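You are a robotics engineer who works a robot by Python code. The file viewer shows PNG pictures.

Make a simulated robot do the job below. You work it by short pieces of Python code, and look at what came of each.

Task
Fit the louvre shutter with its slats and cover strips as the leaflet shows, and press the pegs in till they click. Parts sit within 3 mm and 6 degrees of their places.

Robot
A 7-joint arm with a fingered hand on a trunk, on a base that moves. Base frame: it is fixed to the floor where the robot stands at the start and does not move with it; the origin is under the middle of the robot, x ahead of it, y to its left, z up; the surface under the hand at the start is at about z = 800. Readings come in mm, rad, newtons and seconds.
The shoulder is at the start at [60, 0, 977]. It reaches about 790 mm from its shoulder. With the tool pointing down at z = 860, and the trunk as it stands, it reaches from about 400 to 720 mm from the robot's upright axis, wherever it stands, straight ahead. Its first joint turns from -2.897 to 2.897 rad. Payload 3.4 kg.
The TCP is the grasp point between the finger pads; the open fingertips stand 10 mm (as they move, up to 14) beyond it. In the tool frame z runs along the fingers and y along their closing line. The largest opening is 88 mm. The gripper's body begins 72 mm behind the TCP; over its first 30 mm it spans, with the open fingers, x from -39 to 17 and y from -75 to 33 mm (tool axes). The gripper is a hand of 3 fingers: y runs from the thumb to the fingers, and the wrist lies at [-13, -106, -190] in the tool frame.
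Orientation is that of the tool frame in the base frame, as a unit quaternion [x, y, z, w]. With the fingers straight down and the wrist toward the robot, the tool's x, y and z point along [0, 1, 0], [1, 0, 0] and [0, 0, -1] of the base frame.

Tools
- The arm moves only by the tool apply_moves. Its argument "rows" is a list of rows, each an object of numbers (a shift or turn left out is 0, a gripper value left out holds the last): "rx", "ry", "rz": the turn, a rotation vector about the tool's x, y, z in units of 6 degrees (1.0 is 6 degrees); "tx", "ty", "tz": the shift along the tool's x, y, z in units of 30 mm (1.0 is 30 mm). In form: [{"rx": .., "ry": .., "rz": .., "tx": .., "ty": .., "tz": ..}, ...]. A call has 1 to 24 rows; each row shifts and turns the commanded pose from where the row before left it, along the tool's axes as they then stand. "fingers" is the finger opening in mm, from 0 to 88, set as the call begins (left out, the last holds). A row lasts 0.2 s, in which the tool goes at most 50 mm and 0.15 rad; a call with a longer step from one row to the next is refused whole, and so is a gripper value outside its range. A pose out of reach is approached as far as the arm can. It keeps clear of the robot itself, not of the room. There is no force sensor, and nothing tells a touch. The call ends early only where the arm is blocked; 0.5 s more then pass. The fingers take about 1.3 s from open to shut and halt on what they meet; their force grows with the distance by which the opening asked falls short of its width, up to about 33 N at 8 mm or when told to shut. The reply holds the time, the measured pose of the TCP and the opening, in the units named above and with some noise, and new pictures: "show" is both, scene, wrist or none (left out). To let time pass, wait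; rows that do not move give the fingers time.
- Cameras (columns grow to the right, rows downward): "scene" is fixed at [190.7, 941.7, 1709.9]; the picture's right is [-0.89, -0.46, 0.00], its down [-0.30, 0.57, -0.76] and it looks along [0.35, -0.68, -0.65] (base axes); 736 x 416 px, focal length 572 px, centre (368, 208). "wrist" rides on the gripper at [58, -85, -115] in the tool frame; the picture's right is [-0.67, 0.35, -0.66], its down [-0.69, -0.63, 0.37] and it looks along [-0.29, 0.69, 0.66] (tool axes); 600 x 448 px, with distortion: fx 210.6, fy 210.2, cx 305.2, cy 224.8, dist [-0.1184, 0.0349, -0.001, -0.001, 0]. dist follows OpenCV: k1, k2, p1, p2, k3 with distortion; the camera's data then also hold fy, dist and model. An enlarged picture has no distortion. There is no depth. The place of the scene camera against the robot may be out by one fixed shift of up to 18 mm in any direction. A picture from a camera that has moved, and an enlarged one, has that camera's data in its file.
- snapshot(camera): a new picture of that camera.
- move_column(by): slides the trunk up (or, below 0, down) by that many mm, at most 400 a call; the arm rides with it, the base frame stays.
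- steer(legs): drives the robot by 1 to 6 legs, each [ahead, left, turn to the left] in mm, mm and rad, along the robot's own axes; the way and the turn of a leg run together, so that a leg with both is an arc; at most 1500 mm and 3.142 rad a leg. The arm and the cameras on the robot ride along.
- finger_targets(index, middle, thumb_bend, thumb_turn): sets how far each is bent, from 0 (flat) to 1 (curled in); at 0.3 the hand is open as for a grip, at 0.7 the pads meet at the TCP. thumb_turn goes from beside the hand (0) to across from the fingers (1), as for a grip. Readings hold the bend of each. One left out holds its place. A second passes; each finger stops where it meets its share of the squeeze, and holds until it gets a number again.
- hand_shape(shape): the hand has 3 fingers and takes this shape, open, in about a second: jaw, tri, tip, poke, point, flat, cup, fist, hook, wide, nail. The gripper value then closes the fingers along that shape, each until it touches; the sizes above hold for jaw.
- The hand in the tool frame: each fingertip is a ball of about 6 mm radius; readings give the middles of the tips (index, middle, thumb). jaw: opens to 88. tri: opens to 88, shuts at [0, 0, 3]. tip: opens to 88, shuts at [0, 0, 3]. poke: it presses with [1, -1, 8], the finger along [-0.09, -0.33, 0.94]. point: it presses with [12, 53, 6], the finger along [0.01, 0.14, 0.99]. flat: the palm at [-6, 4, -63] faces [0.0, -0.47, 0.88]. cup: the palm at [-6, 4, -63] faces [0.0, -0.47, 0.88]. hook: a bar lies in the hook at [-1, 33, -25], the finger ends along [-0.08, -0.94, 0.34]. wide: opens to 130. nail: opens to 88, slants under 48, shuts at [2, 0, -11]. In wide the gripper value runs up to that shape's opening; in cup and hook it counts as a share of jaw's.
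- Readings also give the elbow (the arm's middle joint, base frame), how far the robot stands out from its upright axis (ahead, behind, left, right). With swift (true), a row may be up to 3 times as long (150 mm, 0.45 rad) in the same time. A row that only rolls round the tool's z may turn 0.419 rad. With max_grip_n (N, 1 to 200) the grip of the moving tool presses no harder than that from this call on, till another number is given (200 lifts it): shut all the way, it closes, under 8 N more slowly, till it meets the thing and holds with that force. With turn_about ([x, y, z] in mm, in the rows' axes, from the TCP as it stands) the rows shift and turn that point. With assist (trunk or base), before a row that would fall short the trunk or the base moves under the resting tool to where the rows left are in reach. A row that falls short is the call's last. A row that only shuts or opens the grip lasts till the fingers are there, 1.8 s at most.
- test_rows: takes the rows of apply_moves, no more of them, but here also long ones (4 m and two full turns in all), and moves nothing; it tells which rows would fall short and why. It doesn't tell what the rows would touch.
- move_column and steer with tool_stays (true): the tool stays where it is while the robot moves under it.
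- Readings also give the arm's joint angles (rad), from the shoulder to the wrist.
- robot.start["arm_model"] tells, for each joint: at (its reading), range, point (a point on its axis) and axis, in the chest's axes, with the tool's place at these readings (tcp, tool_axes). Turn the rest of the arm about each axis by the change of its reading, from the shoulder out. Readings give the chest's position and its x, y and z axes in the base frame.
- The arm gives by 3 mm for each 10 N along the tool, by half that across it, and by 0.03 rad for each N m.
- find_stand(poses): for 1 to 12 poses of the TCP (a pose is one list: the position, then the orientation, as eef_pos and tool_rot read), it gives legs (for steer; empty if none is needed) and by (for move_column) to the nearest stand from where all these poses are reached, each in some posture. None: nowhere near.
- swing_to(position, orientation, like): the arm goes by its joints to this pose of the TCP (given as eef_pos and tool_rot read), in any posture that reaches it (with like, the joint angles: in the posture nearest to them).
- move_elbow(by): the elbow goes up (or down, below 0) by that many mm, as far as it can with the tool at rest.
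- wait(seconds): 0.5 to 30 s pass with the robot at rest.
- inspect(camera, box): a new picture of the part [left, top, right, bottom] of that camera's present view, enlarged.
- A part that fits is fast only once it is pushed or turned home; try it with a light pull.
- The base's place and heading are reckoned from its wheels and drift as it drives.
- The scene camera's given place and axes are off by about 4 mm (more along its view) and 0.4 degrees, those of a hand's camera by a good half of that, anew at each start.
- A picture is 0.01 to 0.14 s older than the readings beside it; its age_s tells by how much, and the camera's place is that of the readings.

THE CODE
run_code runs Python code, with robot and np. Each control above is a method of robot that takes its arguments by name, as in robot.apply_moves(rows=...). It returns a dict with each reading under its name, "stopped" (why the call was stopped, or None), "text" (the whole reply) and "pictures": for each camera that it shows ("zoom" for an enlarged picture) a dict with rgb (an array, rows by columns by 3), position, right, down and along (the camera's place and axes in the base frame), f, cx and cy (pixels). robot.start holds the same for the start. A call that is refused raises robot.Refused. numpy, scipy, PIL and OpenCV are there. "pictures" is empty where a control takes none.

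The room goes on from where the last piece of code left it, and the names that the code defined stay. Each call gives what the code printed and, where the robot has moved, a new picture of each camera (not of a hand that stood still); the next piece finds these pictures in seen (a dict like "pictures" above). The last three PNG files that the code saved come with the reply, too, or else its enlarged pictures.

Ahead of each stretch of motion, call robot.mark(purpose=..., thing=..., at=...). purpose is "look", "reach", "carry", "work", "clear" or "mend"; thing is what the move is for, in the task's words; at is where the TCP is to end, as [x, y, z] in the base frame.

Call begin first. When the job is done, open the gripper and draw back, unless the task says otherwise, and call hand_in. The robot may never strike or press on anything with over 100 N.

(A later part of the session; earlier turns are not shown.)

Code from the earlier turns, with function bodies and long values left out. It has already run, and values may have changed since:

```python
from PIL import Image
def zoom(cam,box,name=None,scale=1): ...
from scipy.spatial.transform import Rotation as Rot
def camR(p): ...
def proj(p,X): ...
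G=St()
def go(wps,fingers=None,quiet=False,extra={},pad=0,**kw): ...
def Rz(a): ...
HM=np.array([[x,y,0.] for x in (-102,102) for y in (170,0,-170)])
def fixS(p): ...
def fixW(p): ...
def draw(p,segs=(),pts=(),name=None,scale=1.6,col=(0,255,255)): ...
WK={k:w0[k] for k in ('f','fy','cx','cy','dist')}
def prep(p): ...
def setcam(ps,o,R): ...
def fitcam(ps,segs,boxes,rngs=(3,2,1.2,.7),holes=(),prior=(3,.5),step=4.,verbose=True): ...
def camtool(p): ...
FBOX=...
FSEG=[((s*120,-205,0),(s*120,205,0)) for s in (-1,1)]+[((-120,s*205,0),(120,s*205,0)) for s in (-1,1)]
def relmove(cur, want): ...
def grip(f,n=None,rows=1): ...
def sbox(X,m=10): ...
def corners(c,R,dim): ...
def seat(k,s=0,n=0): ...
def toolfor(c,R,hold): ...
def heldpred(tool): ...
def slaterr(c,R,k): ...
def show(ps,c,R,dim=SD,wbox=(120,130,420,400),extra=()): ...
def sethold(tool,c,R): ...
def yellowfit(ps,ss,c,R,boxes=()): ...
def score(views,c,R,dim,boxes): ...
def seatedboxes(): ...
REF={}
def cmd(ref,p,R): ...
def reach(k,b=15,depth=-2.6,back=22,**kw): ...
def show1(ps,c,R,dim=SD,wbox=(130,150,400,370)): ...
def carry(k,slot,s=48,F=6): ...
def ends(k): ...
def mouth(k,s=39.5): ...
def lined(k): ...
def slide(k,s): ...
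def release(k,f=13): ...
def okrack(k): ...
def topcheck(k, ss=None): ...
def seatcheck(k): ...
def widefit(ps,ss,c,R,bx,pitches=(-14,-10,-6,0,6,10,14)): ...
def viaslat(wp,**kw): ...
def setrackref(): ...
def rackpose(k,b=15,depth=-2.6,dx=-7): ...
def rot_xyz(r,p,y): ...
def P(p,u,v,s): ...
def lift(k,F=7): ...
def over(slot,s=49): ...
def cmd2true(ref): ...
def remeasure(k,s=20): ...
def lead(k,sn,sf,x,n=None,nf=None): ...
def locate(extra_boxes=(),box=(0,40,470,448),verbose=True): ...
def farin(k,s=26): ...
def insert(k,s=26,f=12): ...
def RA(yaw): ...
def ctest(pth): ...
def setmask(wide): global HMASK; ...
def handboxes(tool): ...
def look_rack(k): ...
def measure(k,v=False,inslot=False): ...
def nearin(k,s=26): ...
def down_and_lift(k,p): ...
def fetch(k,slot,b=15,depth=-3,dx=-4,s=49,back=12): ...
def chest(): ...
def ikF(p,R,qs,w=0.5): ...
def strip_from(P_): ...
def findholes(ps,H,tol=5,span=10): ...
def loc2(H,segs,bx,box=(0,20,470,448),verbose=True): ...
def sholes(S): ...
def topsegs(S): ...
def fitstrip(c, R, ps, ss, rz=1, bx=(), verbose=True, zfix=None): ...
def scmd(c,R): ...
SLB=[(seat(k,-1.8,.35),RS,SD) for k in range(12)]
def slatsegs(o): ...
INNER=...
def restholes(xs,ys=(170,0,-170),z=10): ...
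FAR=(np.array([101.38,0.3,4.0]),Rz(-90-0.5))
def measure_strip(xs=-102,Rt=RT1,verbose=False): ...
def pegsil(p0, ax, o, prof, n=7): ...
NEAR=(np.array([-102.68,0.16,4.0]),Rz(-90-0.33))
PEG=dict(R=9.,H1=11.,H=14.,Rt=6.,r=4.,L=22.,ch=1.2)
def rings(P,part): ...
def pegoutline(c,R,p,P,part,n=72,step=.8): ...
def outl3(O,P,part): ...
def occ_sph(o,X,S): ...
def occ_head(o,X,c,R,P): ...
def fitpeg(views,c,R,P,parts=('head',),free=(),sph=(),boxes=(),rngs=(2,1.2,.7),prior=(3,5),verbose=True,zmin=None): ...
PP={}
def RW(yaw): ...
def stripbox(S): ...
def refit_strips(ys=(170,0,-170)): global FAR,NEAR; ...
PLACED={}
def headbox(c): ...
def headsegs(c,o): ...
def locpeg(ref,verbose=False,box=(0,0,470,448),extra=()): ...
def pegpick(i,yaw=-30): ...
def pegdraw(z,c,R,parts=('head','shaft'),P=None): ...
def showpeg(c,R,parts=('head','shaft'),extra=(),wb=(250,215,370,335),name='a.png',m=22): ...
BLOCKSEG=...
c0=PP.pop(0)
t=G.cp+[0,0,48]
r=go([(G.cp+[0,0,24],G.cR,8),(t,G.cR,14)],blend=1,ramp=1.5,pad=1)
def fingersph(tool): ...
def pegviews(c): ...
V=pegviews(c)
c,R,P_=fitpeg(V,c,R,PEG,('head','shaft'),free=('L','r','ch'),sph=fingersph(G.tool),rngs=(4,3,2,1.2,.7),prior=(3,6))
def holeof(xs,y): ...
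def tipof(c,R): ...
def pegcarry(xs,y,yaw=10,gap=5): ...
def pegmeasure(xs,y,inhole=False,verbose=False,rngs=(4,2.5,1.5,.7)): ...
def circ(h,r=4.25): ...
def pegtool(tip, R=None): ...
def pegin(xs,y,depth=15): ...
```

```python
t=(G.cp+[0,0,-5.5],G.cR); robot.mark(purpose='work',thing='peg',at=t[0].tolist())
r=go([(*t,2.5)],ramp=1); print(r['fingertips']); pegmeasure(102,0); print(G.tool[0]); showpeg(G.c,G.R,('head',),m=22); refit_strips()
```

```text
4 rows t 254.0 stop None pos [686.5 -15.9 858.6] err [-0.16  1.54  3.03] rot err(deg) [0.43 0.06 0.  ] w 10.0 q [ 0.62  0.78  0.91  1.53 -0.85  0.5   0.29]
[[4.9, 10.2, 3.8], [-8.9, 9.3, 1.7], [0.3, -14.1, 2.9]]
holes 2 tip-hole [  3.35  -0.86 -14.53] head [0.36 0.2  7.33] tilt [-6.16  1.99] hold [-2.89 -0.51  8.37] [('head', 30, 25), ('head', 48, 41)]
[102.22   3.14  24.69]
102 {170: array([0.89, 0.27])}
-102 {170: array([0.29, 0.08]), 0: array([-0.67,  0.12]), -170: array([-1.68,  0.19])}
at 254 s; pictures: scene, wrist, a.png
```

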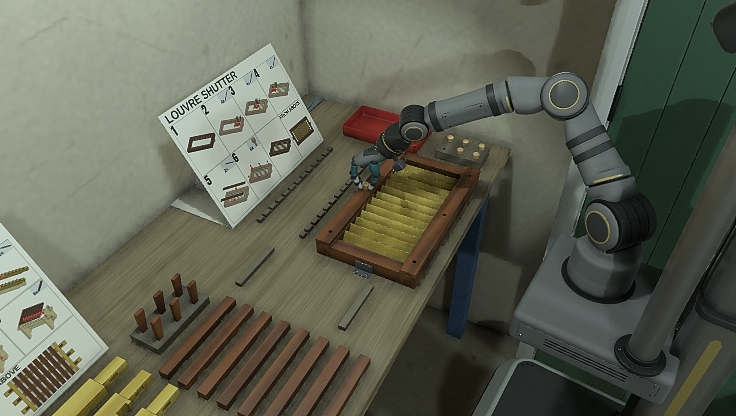

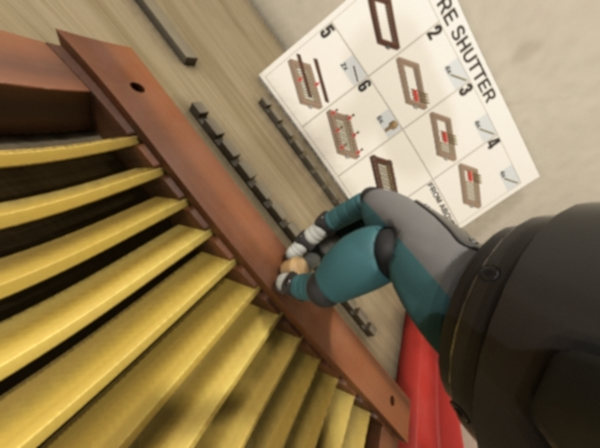

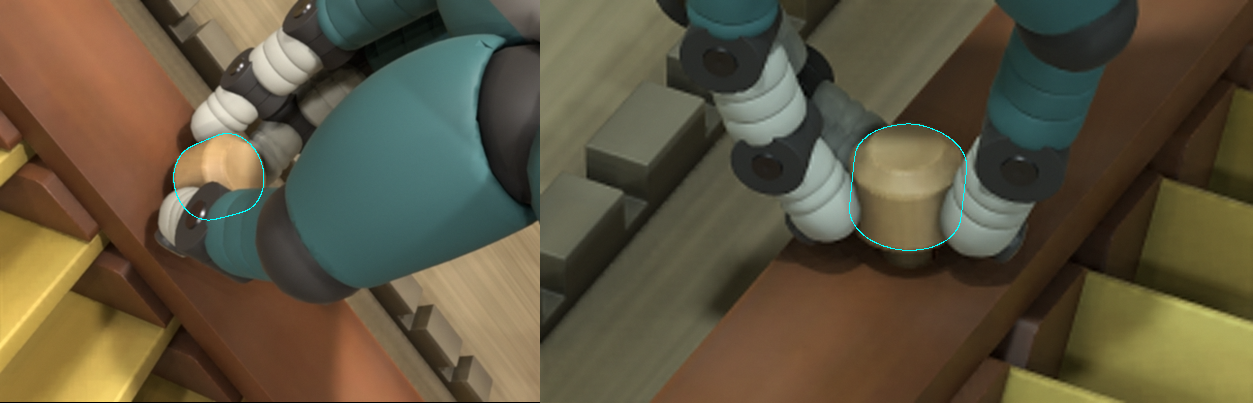

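```python
def pegrelease(xs,y):
    robot.mark(purpose='clear',thing='peg',at=G.cp.tolist()); grip(31); G.open=31
    PLACED[(xs,y)]=np.array([xs,y,G.c[2]]); pegheight(xs,y)
def pegheight(xs,y,z0=None,show=False):
    c=PLACED[(xs,y)].copy()
    if z0 is not None: c[2]=z0
    s=[fixS(zoom('scene',sbox(c+np.array([[0,0,26],[0,0,-14],[20,0,0],[-20,0,0]]),2)))]
    c,R,_=fitpeg([s],c,np.eye(3),PEG,('head',),sph=fingersph(cmd2true('hole')),rngs=(3,1.5,.7),prior=(np.array([.15,.15,5]),.005),verbose=False)
    PLACED[(xs,y)]=np.array([xs,y,c[2]]); print('peg',(xs,y),'gap under head %.2f'%(c[2]-9),c[:2]-[xs,y],G.pinl); return s[0],c
def pegfetch(i,yaw=-30):
    p,R=pegpick(i,yaw); cur=cmd2true('hole'); g=cmd('peg',p,R)
    d=p-cur[0]; d[2]=0; u=d/np.linalg.norm(d)
    wps=[(G.cp+[0,0,26],G.cR,16),(*cmd('hole',np.r_[cur[0][:2]+u[:2]*25,66],cur[1]),25),(*cmd('peg',p+[0,0,48]-u*6,R),40),(*cmd('peg',p+[0,0,14],R),18),(*g,7)]
    robot.mark(purpose='reach',thing='peg',at=g[0].tolist())
    r=go(wps,blend=[8,14,18,1],w=0.12,ramp=1.4,quiet=True); print(r['stopped'],'elbow',r['elbow'],np.array(r['joint angles']))
    refit_strips()
    ps,hs=locpeg('peg'); e=G.tool[0]-p; print('at peg',e)
    if abs(e[:2]).max()>2.0 or not -1.5<e[2]<1.0:
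        if abs(e).max()>5: return False
        go([(G.cp-G.RF@e*.8,G.cR,3)],ramp=1,quiet=True); ps,hs=locpeg('peg'); print('at peg',G.tool[0]-p)
    grip(0,6,rows=2); G.open=0
    c0=PP.pop(i); G.hold=(G.tool[1].T@(c0-G.tool[0]),G.tool[1].T@np.eye(3)); G.hold[0][:2]=[-2.3,-.6]; G.hold[0][2]-=.4
    return G.r['width']>7
def pegcarry(xs,y,yaw=10,gap=5):
    Rt=RW(yaw); h=holeof(xs,y); tip_h=G.hold[0]-G.hold[1][:,2]*PEG['L']
    p=h+[0,0,gap]-Rt@tip_h; cur=cmd2true('peg')
    a=cmd('hole',p,Rt); hi=cmd('hole',p+[0,0,34],Rt)
    d=p-cur[0]; d[2]=0; u=d/np.linalg.norm(d)
    wps=[(G.cp+[0,0,24],G.cR,9),(G.cp+[0,0,52],G.cR,20),(*cmd('peg',np.r_[cur[0][:2]+u[:2]*30,80],cur[1]),28),(*hi,40),(*a,9)]
    robot.mark(purpose='carry',thing='peg',at=a[0].tolist())
    r=go(wps,blend=[1,12,14,16],w=0.11,ramp=1.5,pad=1,quiet=True); print(r['stopped'],'elbow',r['elbow'],np.array(r['joint angles']),r['width'])
pegrelease(102,0)
if pegfetch(1):
    pegcarry(102,170); pegmeasure(102,170); showpeg(G.c,G.R,extra=circ(holeof(102,170)),m=34)
```

```text
t 255.3 stop None pos [687.3 -16.  854.3] err [ 0.64  1.44 -1.27] rot err(deg) [ 0.58  0.24 -0.16] w 30.5 q [ 0.62  0.78  0.9   1.54 -0.85  0.5   0.29]
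tips [[5.6, 21.2, 3.0], [-9.9, 20.1, 3.3], [0.6, -22.6, 1.7]] [0.56, 0.56, 0.55, 1.0]
peg (102, 0) gap under head 7.10 [0.03 0.25] [('head', 108, 74)]
None elbow [199.0, -146.5, 1187.9] [ 1.15  0.53  0.7   1.84 -0.8   0.3   0.51]
102 {170: array([0.89, 0.27]), -170: array([-2.07,  0.39]), 0: array([0., 0.])}
-102 {170: array([0.29, 0.08]), 0: array([-0.67,  0.12]), -170: array([-1.62,  0.19])}
at peg [-0.07  0.63 -0.15]
t 260.3 stop None pos [ 544.1 -295.1  837.5] err [-1.09  1.59 -1.48] rot err(deg) [ 0.25  0.26 -0.07] w 11.7 q [ 1.15  0.53  0.7   1.84 -0.8   0.3   0.51]
tips [[4.8, 11.2, 2.7], [-8.7, 9.5, 4.0], [0.2, -13.7, 2.3]] [0.66, 0.67, 0.63, 1.0]
None elbow [328.7, -38.0, 1143.2] [ 0.18  0.8   0.86  1.38 -1.04  0.7   0.7 ] 9.3
holes 0 tip-hole [ 1.34 -2.03  2.29] head [ 2.35 -1.02 24.28] tilt [-0.17  2.05] hold [-1.63 -1.11 10.2 ] [('head', 48, 39), ('shaft', 43, 36), ('head', 59, 39), ('shaft', 72, 36)]
at 266 s; pictures: scene, wrist, a.png
```

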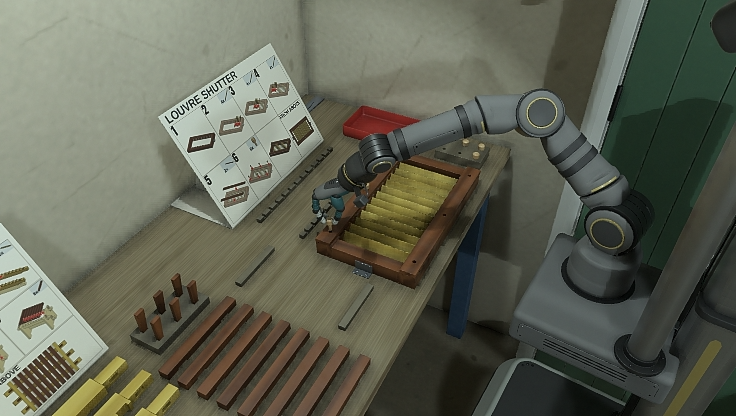

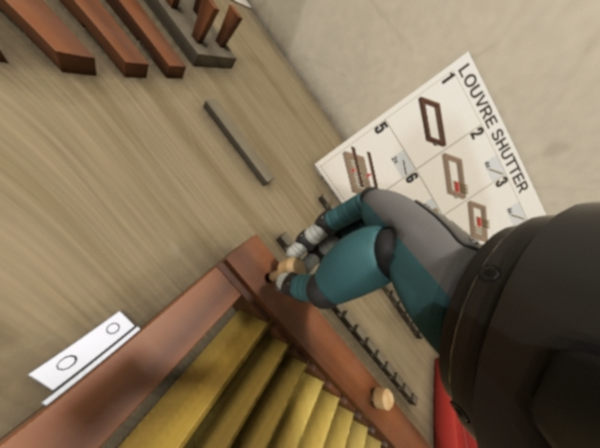

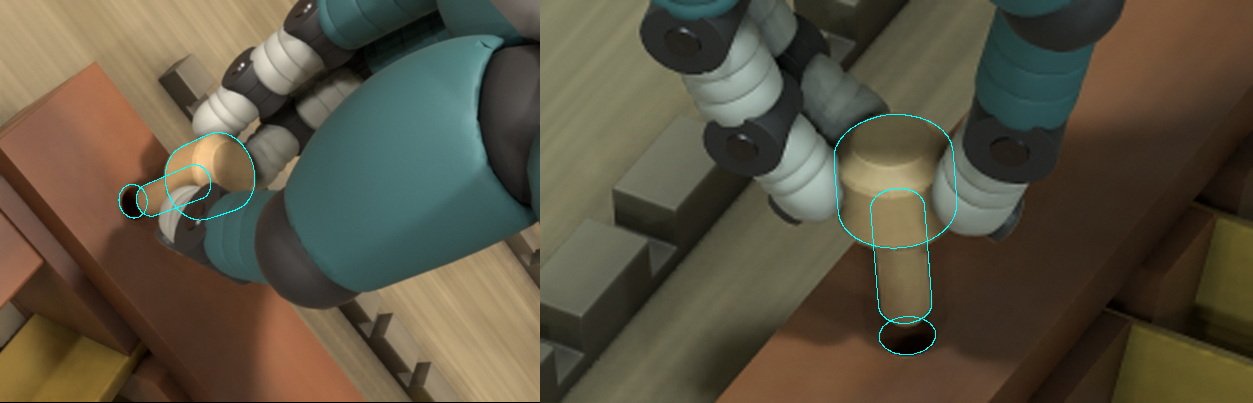

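```python
def refit_strips():
    global FAR,NEAR
    out=[]
    for xs,S in ((102,FAR),(-102,NEAR)):
        e={y:v for y,v in restholes(xs,[y for y in (170,0,-170) if (xs,y) not in PLACED],z=9).items() if v is not None}; m=dict(e)
        if len(e)==1 and any(k[0]==xs for k in PLACED):
            for h,y in zip(sholes(S),(-170,0,170)):
                if (xs,y) in PLACED: e[y]=np.clip(h[:2]-[xs,y],-.45,.45)
        if len(e)>=2:
            Y=np.array(list(e)); E=np.array(list(e.values())); k,b=np.polyfit(Y,E[:,0],1); S=(np.array([xs+b,E[:,1].mean(),4.]),Rz(-90-np.degrees(k)))
        out.append(S); HOLE.update({(xs,y):np.r_[np.array([xs,y])+v,9] for y,v in m.items()}); print(xs,m,end=' ')
    FAR,NEAR=out; print()
HOLE={(102,170):np.array([102.89,170.27,9]),(102,-170):np.array([99.93,-169.61,9]),(-102,170):np.array([-101.71,170.08,9]),(-102,0):np.array([-102.67,.12,9]),(-102,-170):np.array([-103.62,-169.81,9])}
FAR=(np.array([101.41,0.33,4.0]),Rz(-90-0.5))
def holeof(xs,y): return HOLE[(xs,y)]
pegmeasure(102,170,verbose=True); print(G.tool[0],cmd2true('hole')[0])
c,R=G.c,G.R; V=pegviews(c)
z=V[0][0]; A=draw(z,pegdraw(z,c,R)+circ(holeof(102,170)),scale=1.6).crop((150,150,750,600)); z=V[1][0]; B=draw(z,pegdraw(z,c,R)+circ(holeof(102,170)),scale=1.9).crop((420,100,1020,790))
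I=Image.new('RGB',(1200,690)); I.paste(A,(0,0)); I.paste(B,(600,0)); I.save('a.png')
```

```text
cam [ 2.36 -2.22 -0.95] [-0.29  0.07 -0.2 ] n 275 inl 227 med 0.11 holes []
holes 0 tip-hole [ 1.47 -2.05  2.21] head [ 2.38 -1.07 24.2 ] tilt [0.05 1.86] hold [-1.78 -0.85 10.45] [('head', 45, 36), ('shaft', 43, 39), ('head', 55, 36), ('shaft', 72, 34)]
[104.95 170.96  43.62] [104.95 170.96  43.62]
at 266 s; pictures: a.png
```

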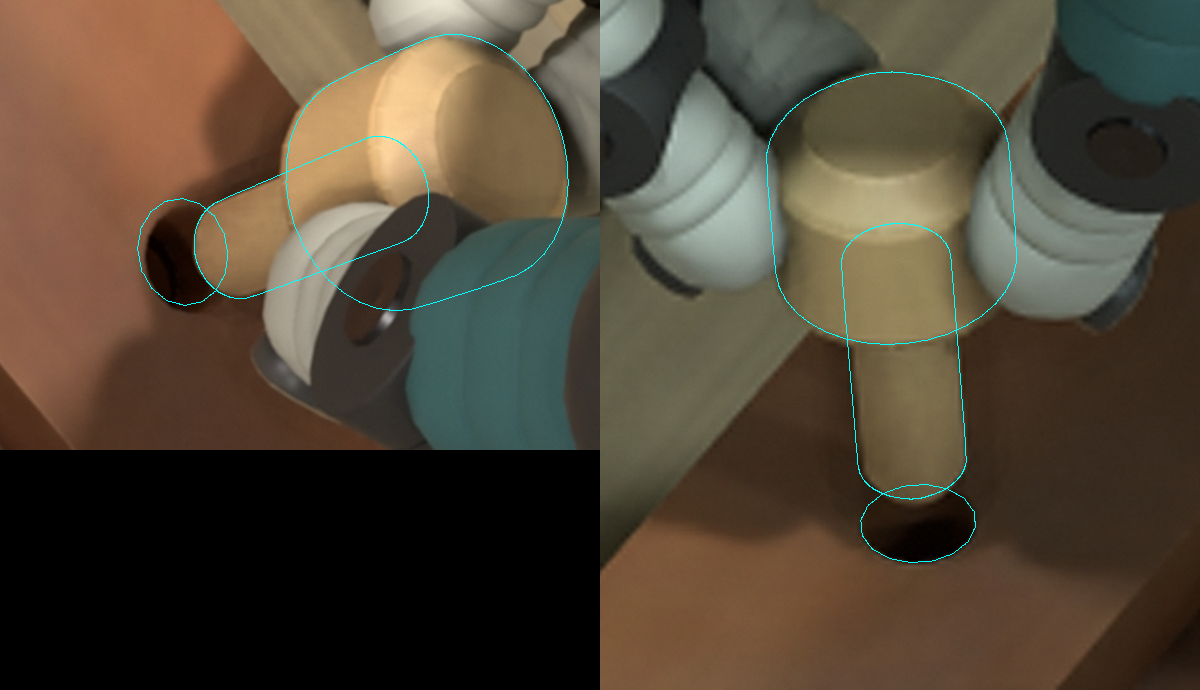

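```python
def locpeg(ref,verbose=False,box=(0,0,470,448),extra=(),rim=None):
    tool=cmd2true(ref); o=tool[0]+tool[1]@G.Mp
    H=[h for k,h in HOLE.items() if k not in PLACED and k!=rim]
    segs=FSEG[2:]+INNER[:2]+slatsegs(o)+topsegs(FAR)+topsegs(NEAR)+BLOCKSEG+[s for c in list(PP.values())+list(PLACED.values()) for s in headsegs(c,o)]
    bx=FBOX+SLB+[stripbox(FAR),stripbox(NEAR)]+[(c+[0,0,6.6],np.eye(3),(12,12,13)) for c in PLACED.values()]+list(extra)
    ps,hs=loc2(H,segs,bx,box=box,verbose=verbose)
    if rim is not None:
        uv=proj(dict(WK,position=ps[0]['position'],right=ps[0]['right'],down=ps[0]['down'],along=ps[0]['along']),HOLE[rim]).astype(int)
        z=fixW(zoom('wrist',[int(uv[0])-45,int(uv[1])-34,int(uv[0])+45,int(uv[1])+34])); ps.append(z); setcam(ps,ps[0]['position'],camR(ps[0]))
        fitcam(ps,segs+circ(HOLE[rim],4.3)*4,bx,rngs=(1.2,.8,.5),holes=hs,verbose=verbose); G.tool=camtool(ps[0])
    REF[ref]=(G.cp.copy(),G.cR.copy())+G.tool; G.segs=segs
    return ps,hs
def pegmeasure(xs,y,verbose=False,rngs=(4,2.5,1.5,.7),free=(),rim=True):
    c,R=heldpred(cmd2true('hole'))
    ps,hs=locpeg('hole',verbose=verbose,extra=[(c-R[:,2]*11,R,(9,9,24)),(c+[0,0,6],R,(20,20,16))],rim=(xs,y) if rim else None); c,R=heldpred(G.tool); V=pegviews(c)
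    c,R,P_=fitpeg(V,c,R,PEG,('head','shaft'),free=free,sph=fingersph(G.tool),rngs=rngs,prior=(3,2),verbose=verbose,zmin=9.6)
    G.c,G.R=c,R; G.hold=(G.tool[1].T@(c-G.tool[0]),G.tool[1].T@R); h=holeof(xs,y); G.P_=P_
    print('holes',len(hs),'tip-hole',tipof(c,R)-h,'head',c-[xs,y,9],'tilt',np.degrees(R[:2,2]),'hold',G.hold[0],G.pinl)
    G.pq=sum(t[2] for t in G.pinl)/max(sum(t[1] for t in G.pinl),1)
pegmeasure(102,170,verbose=True,free=('r','L','ch','R','H','H1'))
def showpeg2(xs,y,P=None):
    c,R=G.c,G.R; V=pegviews(c)
    z=V[0][0]; A=draw(z,pegdraw(z,c,R,P=P)+circ(holeof(xs,y)),scale=1.2).crop((110,90,570,490)); z=V[1][0]; B=draw(z,pegdraw(z,c,R,P=P)+circ(holeof(xs,y)),scale=1.2).crop((240,60,660,460))
    I=Image.new('RGB',(880,400)); I.paste(A,(0,0)); I.paste(B,(460,0)); I.save('a.png')
showpeg2(102,170,G.P_)
```

```text
cam [ 2.32 -2.14 -1.24] [-0.35  0.   -0.25] n 292 inl 235 med 0.1 holes []
cam [0.26 0.55 2.2 ] [0.2  0.46 0.13] n 349 inl 291 med 0.06 holes []
peg [103.56 170.05  34.05] axis [0.02 0.01 1.  ] {'r': np.float64(3.76), 'L': np.float64(23.42), 'ch': np.float64(4.06), 'R': np.float64(8.93), 'H': np.float64(13.82), 'H1': np.float64(10.61)} [('head', 57, 54), ('shaft', 43, 43), ('head', 58, 42), ('shaft', 75, 69)]
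holes 0 tip-hole [ 0.23 -0.46  3.05] head [ 1.56  0.05 25.05] tilt [1.15 0.64] hold [-1.71 -1.09 10.77] [('head', 57, 54), ('shaft', 43, 43), ('head', 58, 42), ('shaft', 75, 69)]
at 266 s; pictures: a.png
```

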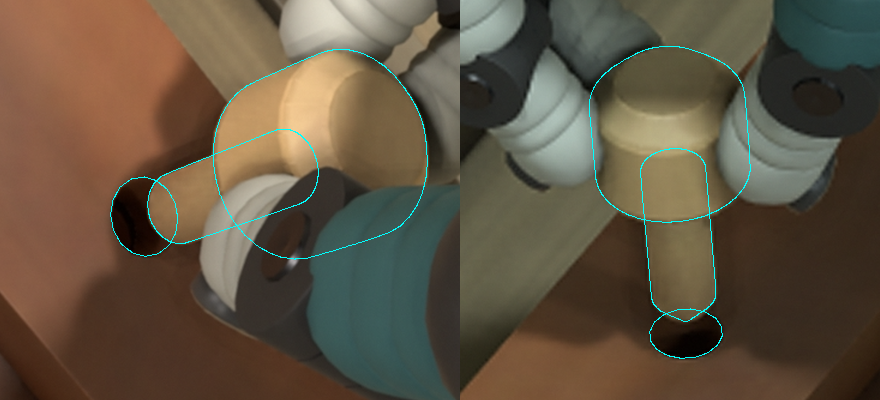

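```python
import inspect as _ins
PEG.update(r=3.75,L=22.5,ch=1.8,R=8.95,H=13.8)
pegmeasure(102,170); showpeg2(102,170)
```

```text
holes 0 tip-hole [ 0.82 -0.98  2.83] head [ 1.4  -0.03 25.32] tilt [-0.81  1.71] hold [-1.45 -1.53  9.89] [('head', 48, 45), ('shaft', 44, 44), ('head', 59, 36), ('shaft', 71, 62)]
at 266 s; pictures: a.png
```

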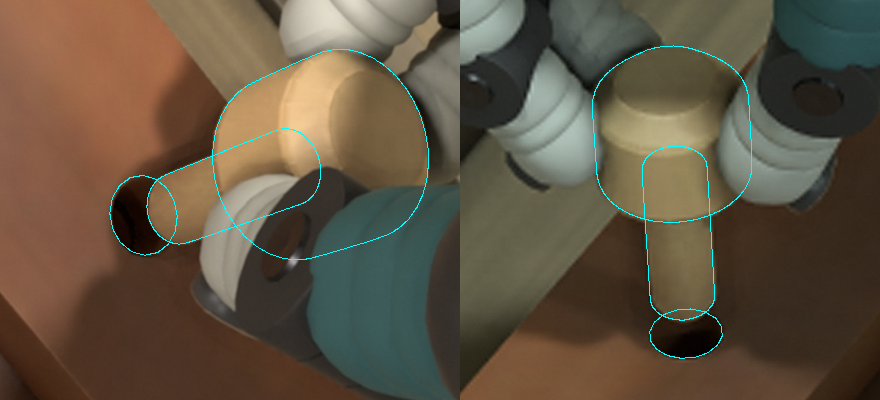

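```python
pegin(102,170); pegmeasure(102,170,rim=False); showpeg2(102,170)
```

```text
None [[6.3, 10.6, 3.0], [-9.9, 9.2, 4.2], [-0.1, -13.2, 2.3]]
holes 0 tip-hole [  2.42  -2.35 -14.39] head [ 1.38 -0.93  7.99] tilt [-4.93  2.94] hold [-2.1  -0.04 10.32] [('head', 38, 35), ('head', 54, 47)]
at 268 s; pictures: scene, wrist, a.png
```

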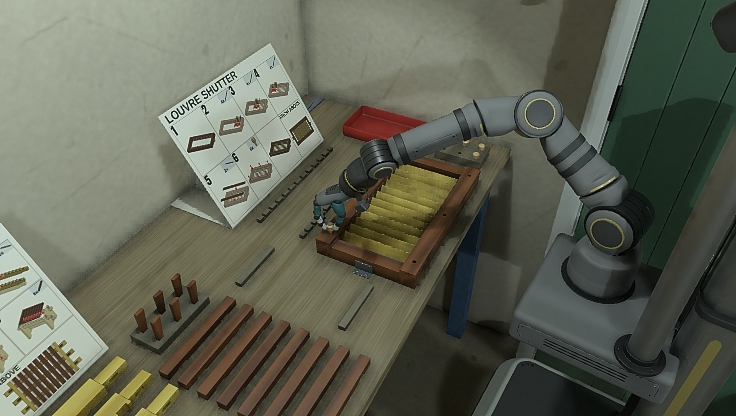

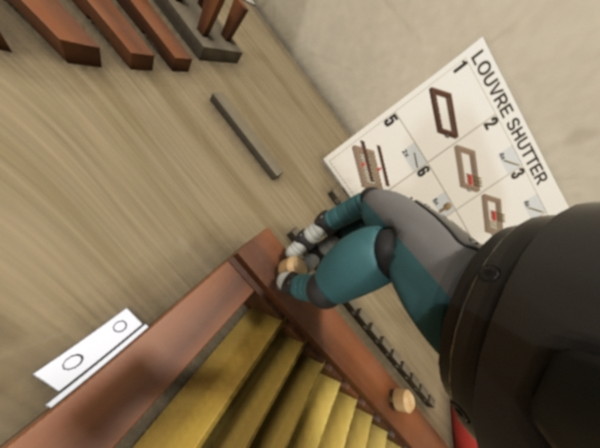

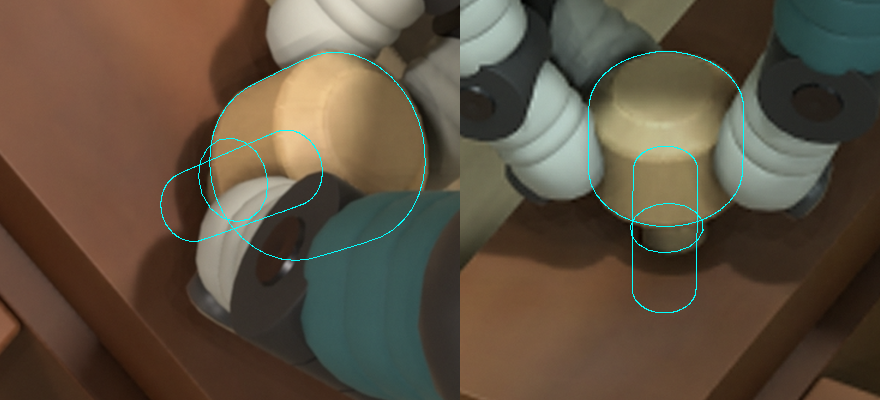

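```python
pegrelease(102,170)
ok=pegfetch(2); print(ok)
I=zoom('scene',sbox(np.array([[102,170,30],[102,170,0],[80,150,9],[125,190,9]]),4),'a')
```

```text
t 269.3 stop None pos [685.7 152.8 861. ] err [-1.28  0.8  -0.02] rot err(deg) [ 0.15  0.45 -0.01] w 30.4 q [ 0.19  0.82  0.84  1.4  -1.04  0.65  0.72]
tips [[5.1, 20.9, 3.9], [-9.0, 21.0, 2.8], [-0.2, -22.0, 2.1]] [0.56, 0.56, 0.56, 1.0]
peg (102, 170) gap under head 8.33 [0.02 0.45] [('head', 108, 101)]
None elbow [167.8, -140.6, 1199.7] [ 1.37  0.45  0.83  1.99 -0.72  0.25  0.38]
102 {-170: array([-1.76,  0.39])} -102 {170: array([0.29, 0.08]), 0: array([-0.67,  0.12]), -170: array([-1.62,  0.19])} 
at peg [-1.3  -1.25  0.68]
t 276.0 stop None pos [ 498.1 -296.   838. ] err [-2.02  1.27 -1.13] rot err(deg) [0.48 0.24 0.1 ] w 12.0 q [ 1.37  0.45  0.83  1.99 -0.72  0.25  0.38]
tips [[3.8, 13.3, 3.7], [-8.9, 7.9, 3.3], [-0.1, -14.8, 2.0]] [0.63, 0.68, 0.62, 1.0]
True
Traceback (most recent call last):
  File "code113", line 3, in <module>
    I=zoom('scene',sbox(np.array([[102,170,30],[102,170,0],[80,150,9],[125,190,9]]),4),'a')
  File "code2", line 4, in zoom
    if name: sv(p,name,scale)
             ~~^^^^^^^^^^^^^^
  File "code1", line 10, in sv
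    im.save(name)
    ~~~~~~~^^^^^^
ValueError: unknown file extension:
at 276 s; pictures: scene, wrist, 2406_zoom.png, 2407_zoom.png, 2409_zoom.png
```

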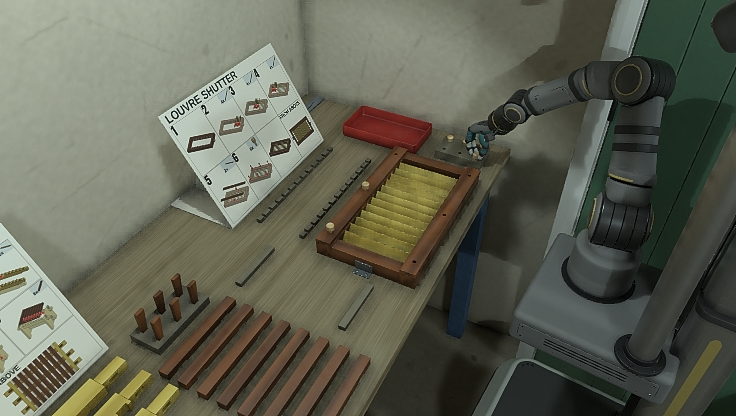

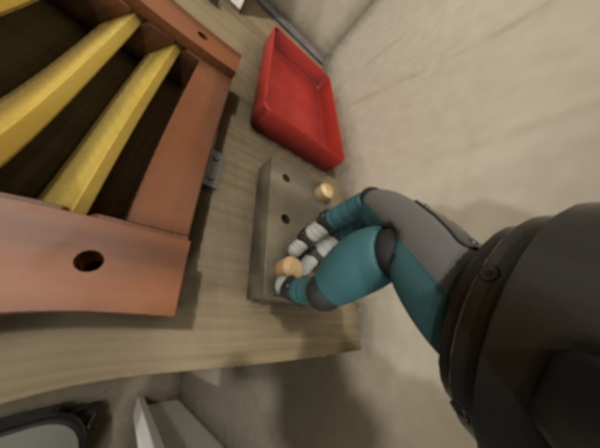

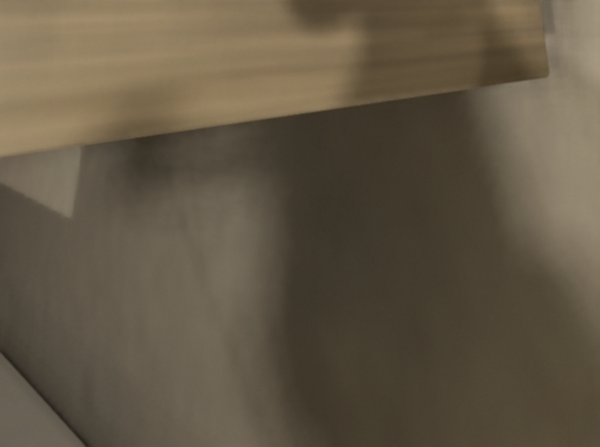

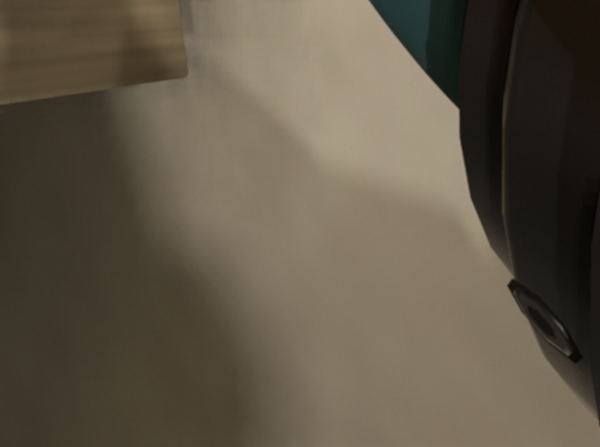

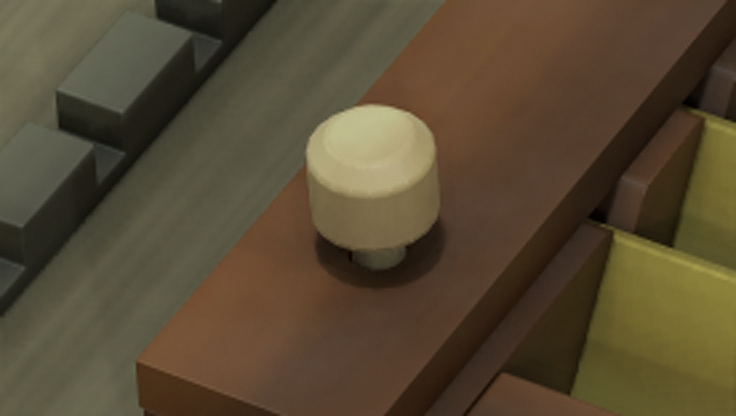

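```python
z=zoom('wrist',[255,225,355,300],'a.png')
```

```text
at 276 s; pictures: a.png
```

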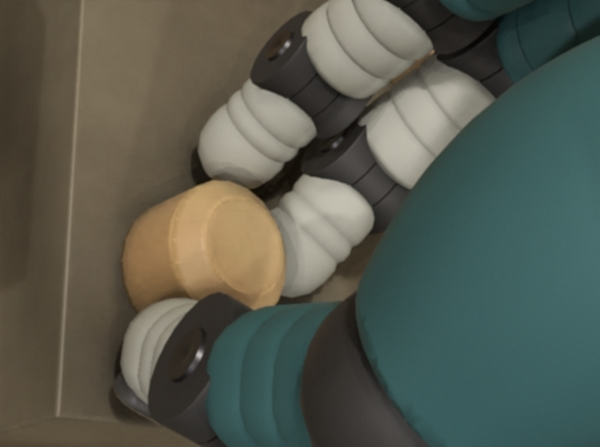

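```python
G.hold[0][:2]=[-1.2,-1.0]
pegcarry(102,-170); pegmeasure(102,-170); showpeg2(102,-170); print(G.r['fingertips'])
```

```text
None elbow [268.6, -192.0, 1100.3] [ 0.95  1.02  1.13  1.22 -0.73  0.77 -0.26] 10.1
holes 0 tip-hole [-0.04  1.91  3.68] head [-2.49  3.35 26.14] tilt [-1.74  2.67] hold [ 1.07 -0.46 10.64] [('head', 49, 39), ('shaft', 53, 50), ('head', 66, 35), ('shaft', 76, 61)]
[[4.6, 12.0, 3.5], [-9.0, 7.0, 3.7], [-1.1, -13.4, 2.4]]
at 280 s; pictures: scene, wrist, a.png
```

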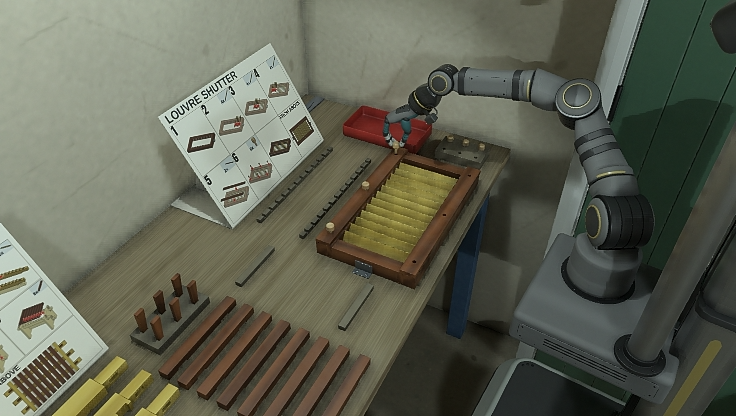

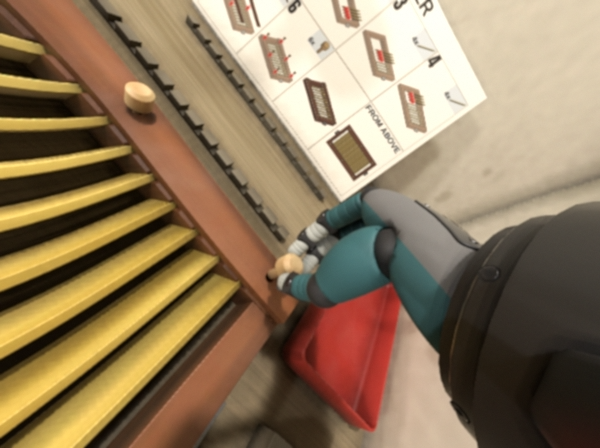

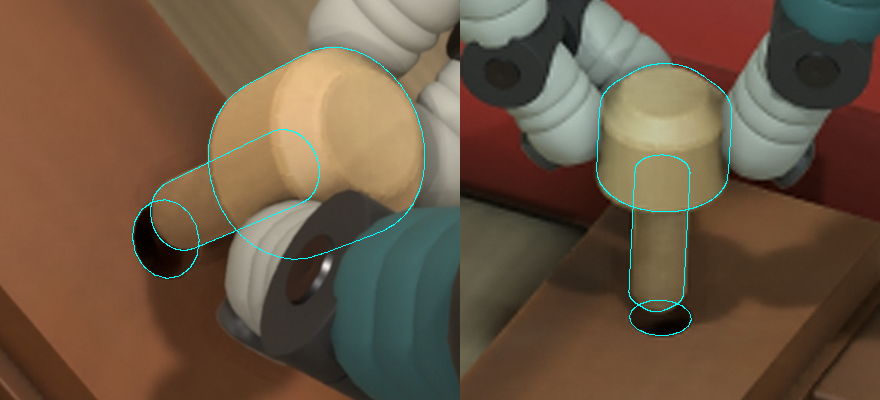

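```python
pegin(102,-170); pegmeasure(102,-170,rim=False); showpeg2(102,-170)
```

```text
None [[4.9, 12.5, 2.7], [-8.9, 5.5, 3.3], [-0.6, -13.3, 2.2]]
holes 0 tip-hole [ 1.71 -0.14 -9.65] head [ 0.38  1.28 12.83] tilt [1.11 2.62] hold [2.02 2.12 7.02] [('head', 43, 27), ('head', 71, 59), ('shaft', 14, 14)]
at 282 s; pictures: scene, wrist, a.png
```

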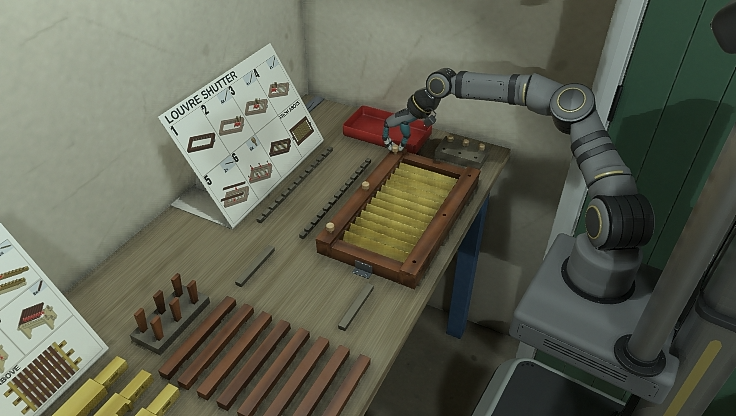

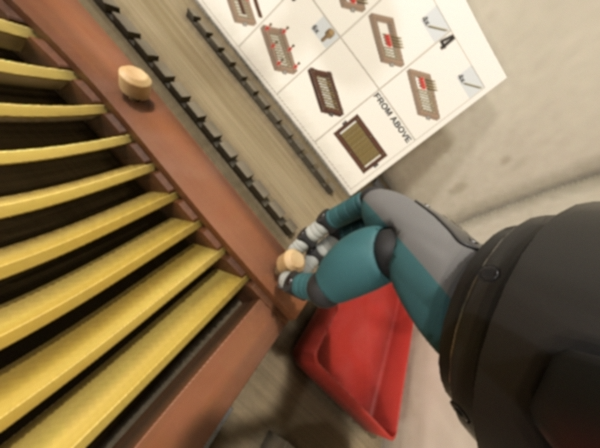

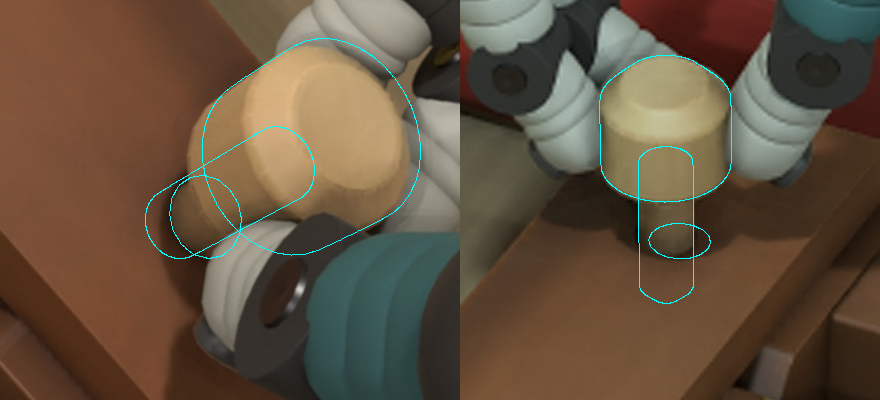

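```python
print(G.tool[0],cmd2true('hole')[0], G.r['eef_pos'] if 'eef_pos' in G.r else G.r.keys(), G.cp)
V=pegviews(G.c)
for dy in (0,2,3.5):
    c,R,P_=fitpeg(V,G.c+[0,dy,-1],np.eye(3),PEG,('head','shaft'),sph=fingersph(G.tool),rngs=(3,2,1.2,.7),prior=(3,2),verbose=False,zmin=9.6)
    print(dy,c-[102,-170,9],np.degrees(R[:2,2]),tipof(c,R)-[102,-170,9],G.pinl)
G.c,G.R=c,R; showpeg2(102,-170)
```

```text
[ 100.87 -171.44   28.77] [ 100.87 -171.44   28.77] [685.6, -189.6, 864.6] [ 686.3  -190.83  863.96]
0 [ 0.39  1.26 12.88] [0.77 3.03] [ 0.09  0.07 -9.59] [('head', 42, 28), ('head', 71, 58), ('shaft', 14, 14)]
2 [ 0.39  1.28 12.84] [1.03 2.71] [-0.01  0.22 -9.63] [('head', 41, 26), ('head', 71, 60), ('shaft', 14, 14)]
3.5 [-0.61  3.78 14.8 ] [0.94 3.9 ] [-0.98  2.25 -7.64] [('head', 62, 25), ('shaft', 3, 3), ('head', 80, 62), ('shaft', 16, 16)]
at 282 s; pictures: a.png
```

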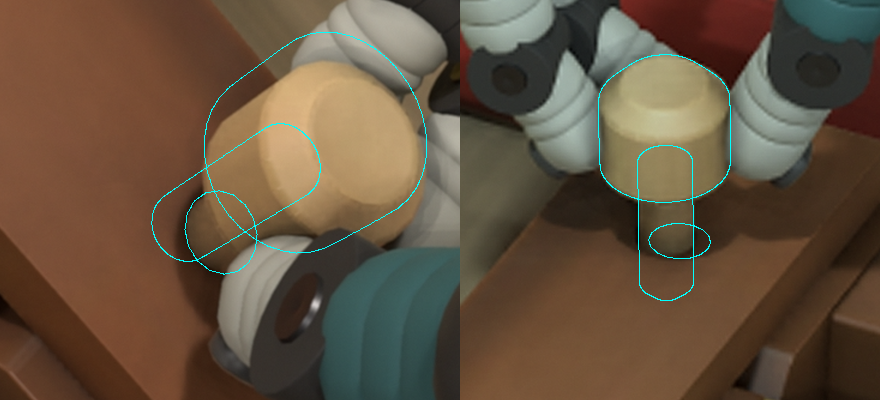

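```python
print(FAR)
FAR=(np.array([102.2,0.25,4.]),Rz(-90)); HOLE[(102,-170)]=np.array([102.2,-169.8,9])
G.hold=(np.array([1.5,-0.5,7.5]),G.hold[1])
pegmeasure(102,-170,rim=False,verbose=True); print(G.tool[0]); showpeg2(102,-170)
```

```text
(array([101.41,   0.35,   4.  ]), array([[-0.01,  1.  ,  0.  ],
       [-1.  , -0.01, -0.  ],
       [-0.  ,  0.  ,  1.  ]]))
cam [ 1.37 -1.43 -1.37] [0.1  0.52 0.06] n 320 inl 275 med 0.1 holes []
peg [ 102.15 -168.11   22.45] axis [0.01 0.08 1.  ] {} [('head', 60, 51), ('head', 69, 56), ('shaft', 13, 13)]
holes 0 tip-hole [-0.17 -0.04 -8.98] head [ 0.15  1.89 13.45] tilt [0.32 4.4 ] hold [2.55 0.5  7.09] [('head', 60, 51), ('head', 69, 56), ('shaft', 13, 13)]
[ 102.35 -171.03   29.41]
at 282 s; pictures: a.png
```

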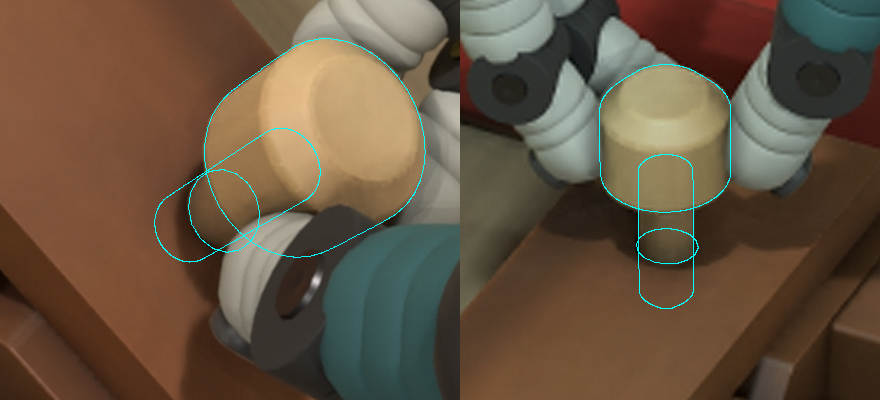

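```python
h=np.array([102,-170,9.])
uv=proj(dict(WK,position=G.ps[0]['position'],right=G.ps[0]['right'],down=G.ps[0]['down'],along=G.ps[0]['along']),h).astype(int)
w=[fixW(zoom('wrist',[int(uv[0])-50,int(uv[1])-38,int(uv[0])+50,int(uv[1])+38]))]; setcam(w,G.ps[0]['position'],camR(G.ps[0]))
s=fixS(zoom('scene',sbox(h+np.array([[0,0,22],[0,0,-22],[30,0,0],[-30,0,0]]),2)))
def gam(z,g=.6):
    z=dict(z); z['rgb']=(255*(z['rgb']/255.)**g).astype(np.uint8); return z
segs=topsegs(FAR)+circ(h,4.3)
A=draw(gam(w[0]),topsegs(FAR),scale=1.5); B=draw(gam(s),topsegs(FAR),scale=1.5)
A.save('a.png'); B.save('b.png'); print(A.size,B.size)
print(HM)
```

```text
(900, 670) (1104, 624)
[[-102.  170.    0.]
 [-102.    0.    0.]
 [-102. -170.    0.]
 [ 102.  170.    0.]
 [ 102.    0.    0.]
 [ 102. -170.    0.]]
at 282 s; pictures: a.png, b.png
```

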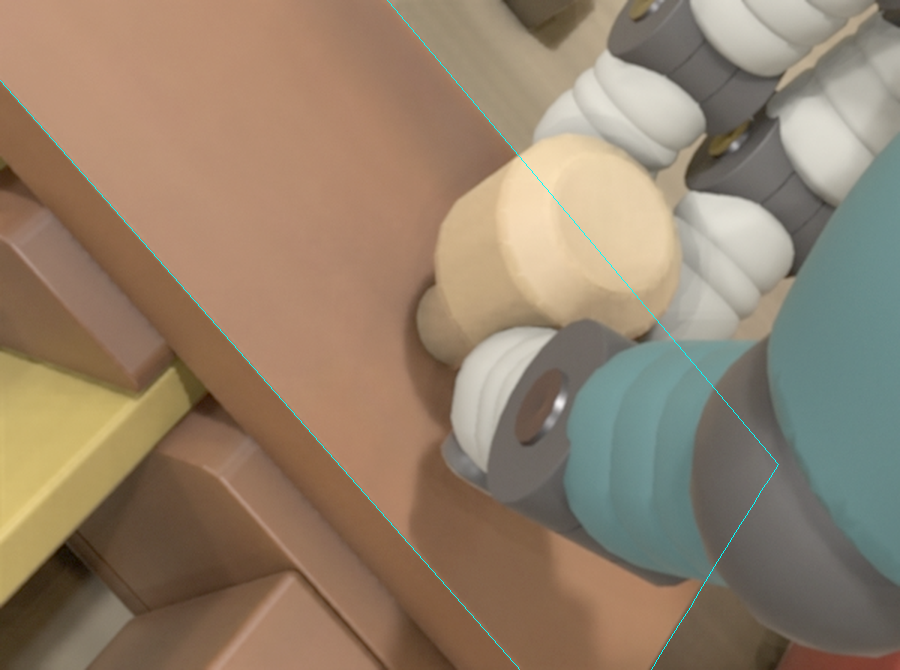

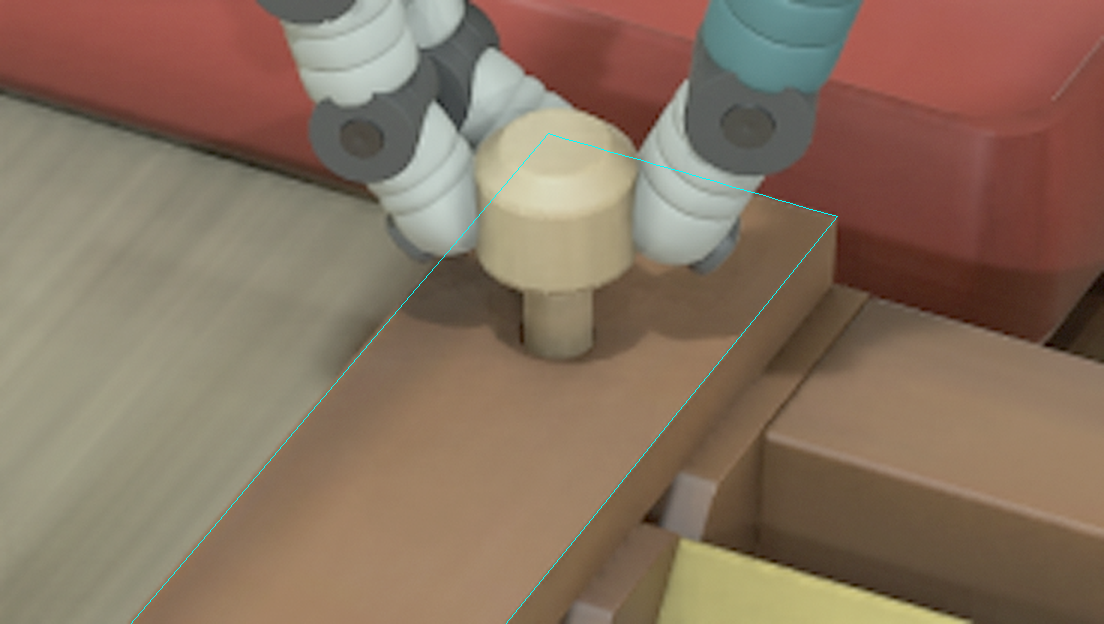

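```python
p0=G.cp.copy()
wps=[(p0+G.RF@[-0.3,-1.7,0.3],G.cR,1.0),(p0+G.RF@[-0.3,-1.9,-4.0],G.cR,1.5)]
robot.mark(purpose='work',thing='peg',at=wps[-1][0].tolist())
r=go(wps,blend=.3,ramp=1,quiet=True); print(r['stopped'],r['fingertips'])
pegmeasure(102,-170,rim=False,verbose=True); print(G.tool[0]); showpeg2(102,-170)
```

```text
None [[5.8, 13.4, 2.1], [-8.9, 5.5, 3.3], [-0.6, -13.3, 2.2]]
cam [ 1.51 -2.07  0.59] [ 0.19  0.56 -0.04] n 309 inl 269 med 0.09 holes []
peg [ 102.43 -169.49   19.06] axis [0.02 0.02 1.  ] {} [('head', 73, 70), ('head', 72, 58), ('shaft', 9, 9)]
holes 0 tip-hole [ -0.16  -0.11 -12.43] head [ 0.43  0.51 10.06] tilt [0.98 1.08] hold [3.15 0.69 6.55] [('head', 73, 70), ('head', 72, 58), ('shaft', 9, 9)]
[ 102.54 -173.01   25.46]
at 284 s; pictures: scene, wrist, a.png
```

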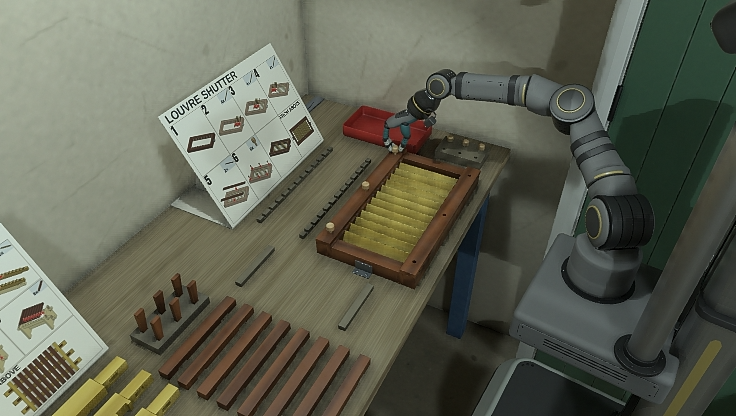

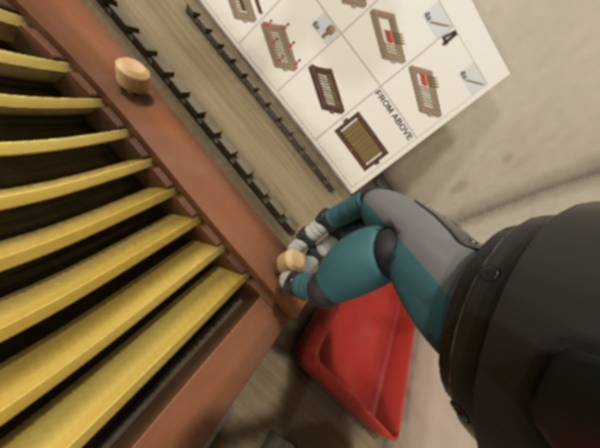

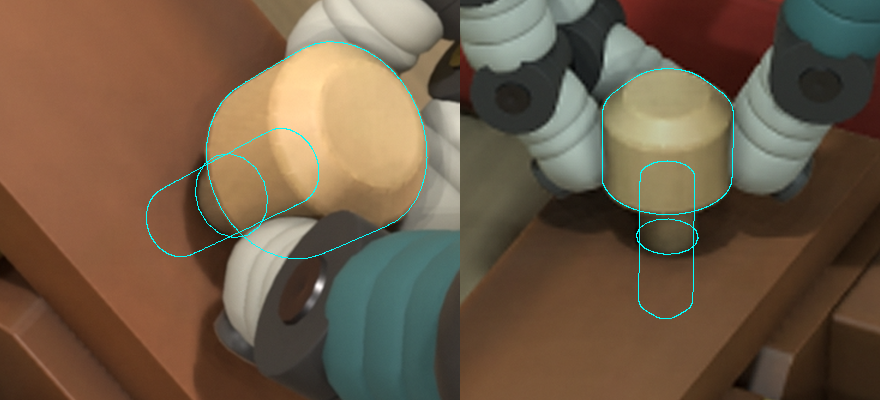

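```python
pegrelease(102,-170)
def pegfetch(i,yaw=-30):
    p,R=pegpick(i,yaw); cur=cmd2true('hole'); g=cmd('peg',p,R)
    d=p-cur[0]; d[2]=0; u=d/np.linalg.norm(d)
    wps=[(G.cp+[0,0,26],G.cR,16),(*cmd('hole',np.r_[cur[0][:2]+u[:2]*25,66],cur[1]),25),(*cmd('peg',p+[0,0,48]-u*6,R),40),(*cmd('peg',p+[0,0,14],R),18),(*g,7)]
    robot.mark(purpose='reach',thing='peg',at=g[0].tolist())
    r=go(wps,blend=[8,14,18,1],w=0.12,ramp=1.4,quiet=True); print(r['stopped'],'elbow',r['elbow'],np.array(r['joint angles']))
    refit_strips()
    ps,hs=locpeg('peg'); e=G.tool[0]-p; print('at peg',e,'tool xy',e@R[:,0],e@R[:,1])
    if abs(e[:2]).max()>2.0 or abs(e@R[:,0])>1.5 or not -1.5<e[2]<1.0:
        if abs(e).max()>5: return False
        go([(G.cp-G.RF@e*.8,G.cR,3)],ramp=1,quiet=True); ps,hs=locpeg('peg'); print('at peg',G.tool[0]-p)
    grip(0,6,rows=2); G.open=0
    c0=PP.pop(i); G.hold=(G.tool[1].T@(c0-G.tool[0]),G.tool[1].T@np.eye(3)); G.hold[0][:2]=[np.clip(G.hold[0][0],-3,1),-.6]; G.hold[0][2]-=.4
    return G.r['width']>7
ok=pegfetch(3); print(ok)
z=zoom('wrist',[255,225,355,300],'a.png')
```

```text
t 285.1 stop None pos [ 686.7 -190.9  858. ] err [ 0.71  1.82 -1.96] rot err(deg) [0.12 0.26 0.07] w 31.0 q [ 0.92  1.09  1.11  1.15 -0.72  0.8  -0.3 ]
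tips [[5.5, 21.7, 3.3], [-9.6, 21.1, 3.0], [0.1, -22.3, 2.2]] [0.55, 0.56, 0.56, 1.0]
peg (102, -170) gap under head 8.61 [1.   0.02] [('head', 108, 101)]
None elbow [227.4, -184.1, 1144.4] [ 1.09  0.78  0.74  1.49 -0.83  0.47  0.4 ]
102 {} -102 {170: array([0.29, 0.08]), 0: array([-0.67,  0.13]), -170: array([-1.62,  0.18])} 
at peg [ 0.45  1.   -1.81] tool xy 1.0870712910597895 -0.10961109627980903
at peg [ 1.32 -0.45  1.8 ]
t 291.0 stop None pos [ 591.7 -341.4  838.6] err [ 0.7   0.53 -1.27] rot err(deg) [0.45 0.29 0.28] w 12.9 q [ 1.1   0.78  0.74  1.48 -0.83  0.47  0.39]
tips [[5.6, 9.2, 3.3], [-9.0, 9.6, 2.8], [-0.4, -16.0, 2.6]] [0.67, 0.67, 0.61, 1.0]
True
at 291 s; pictures: scene, wrist, a.png
```

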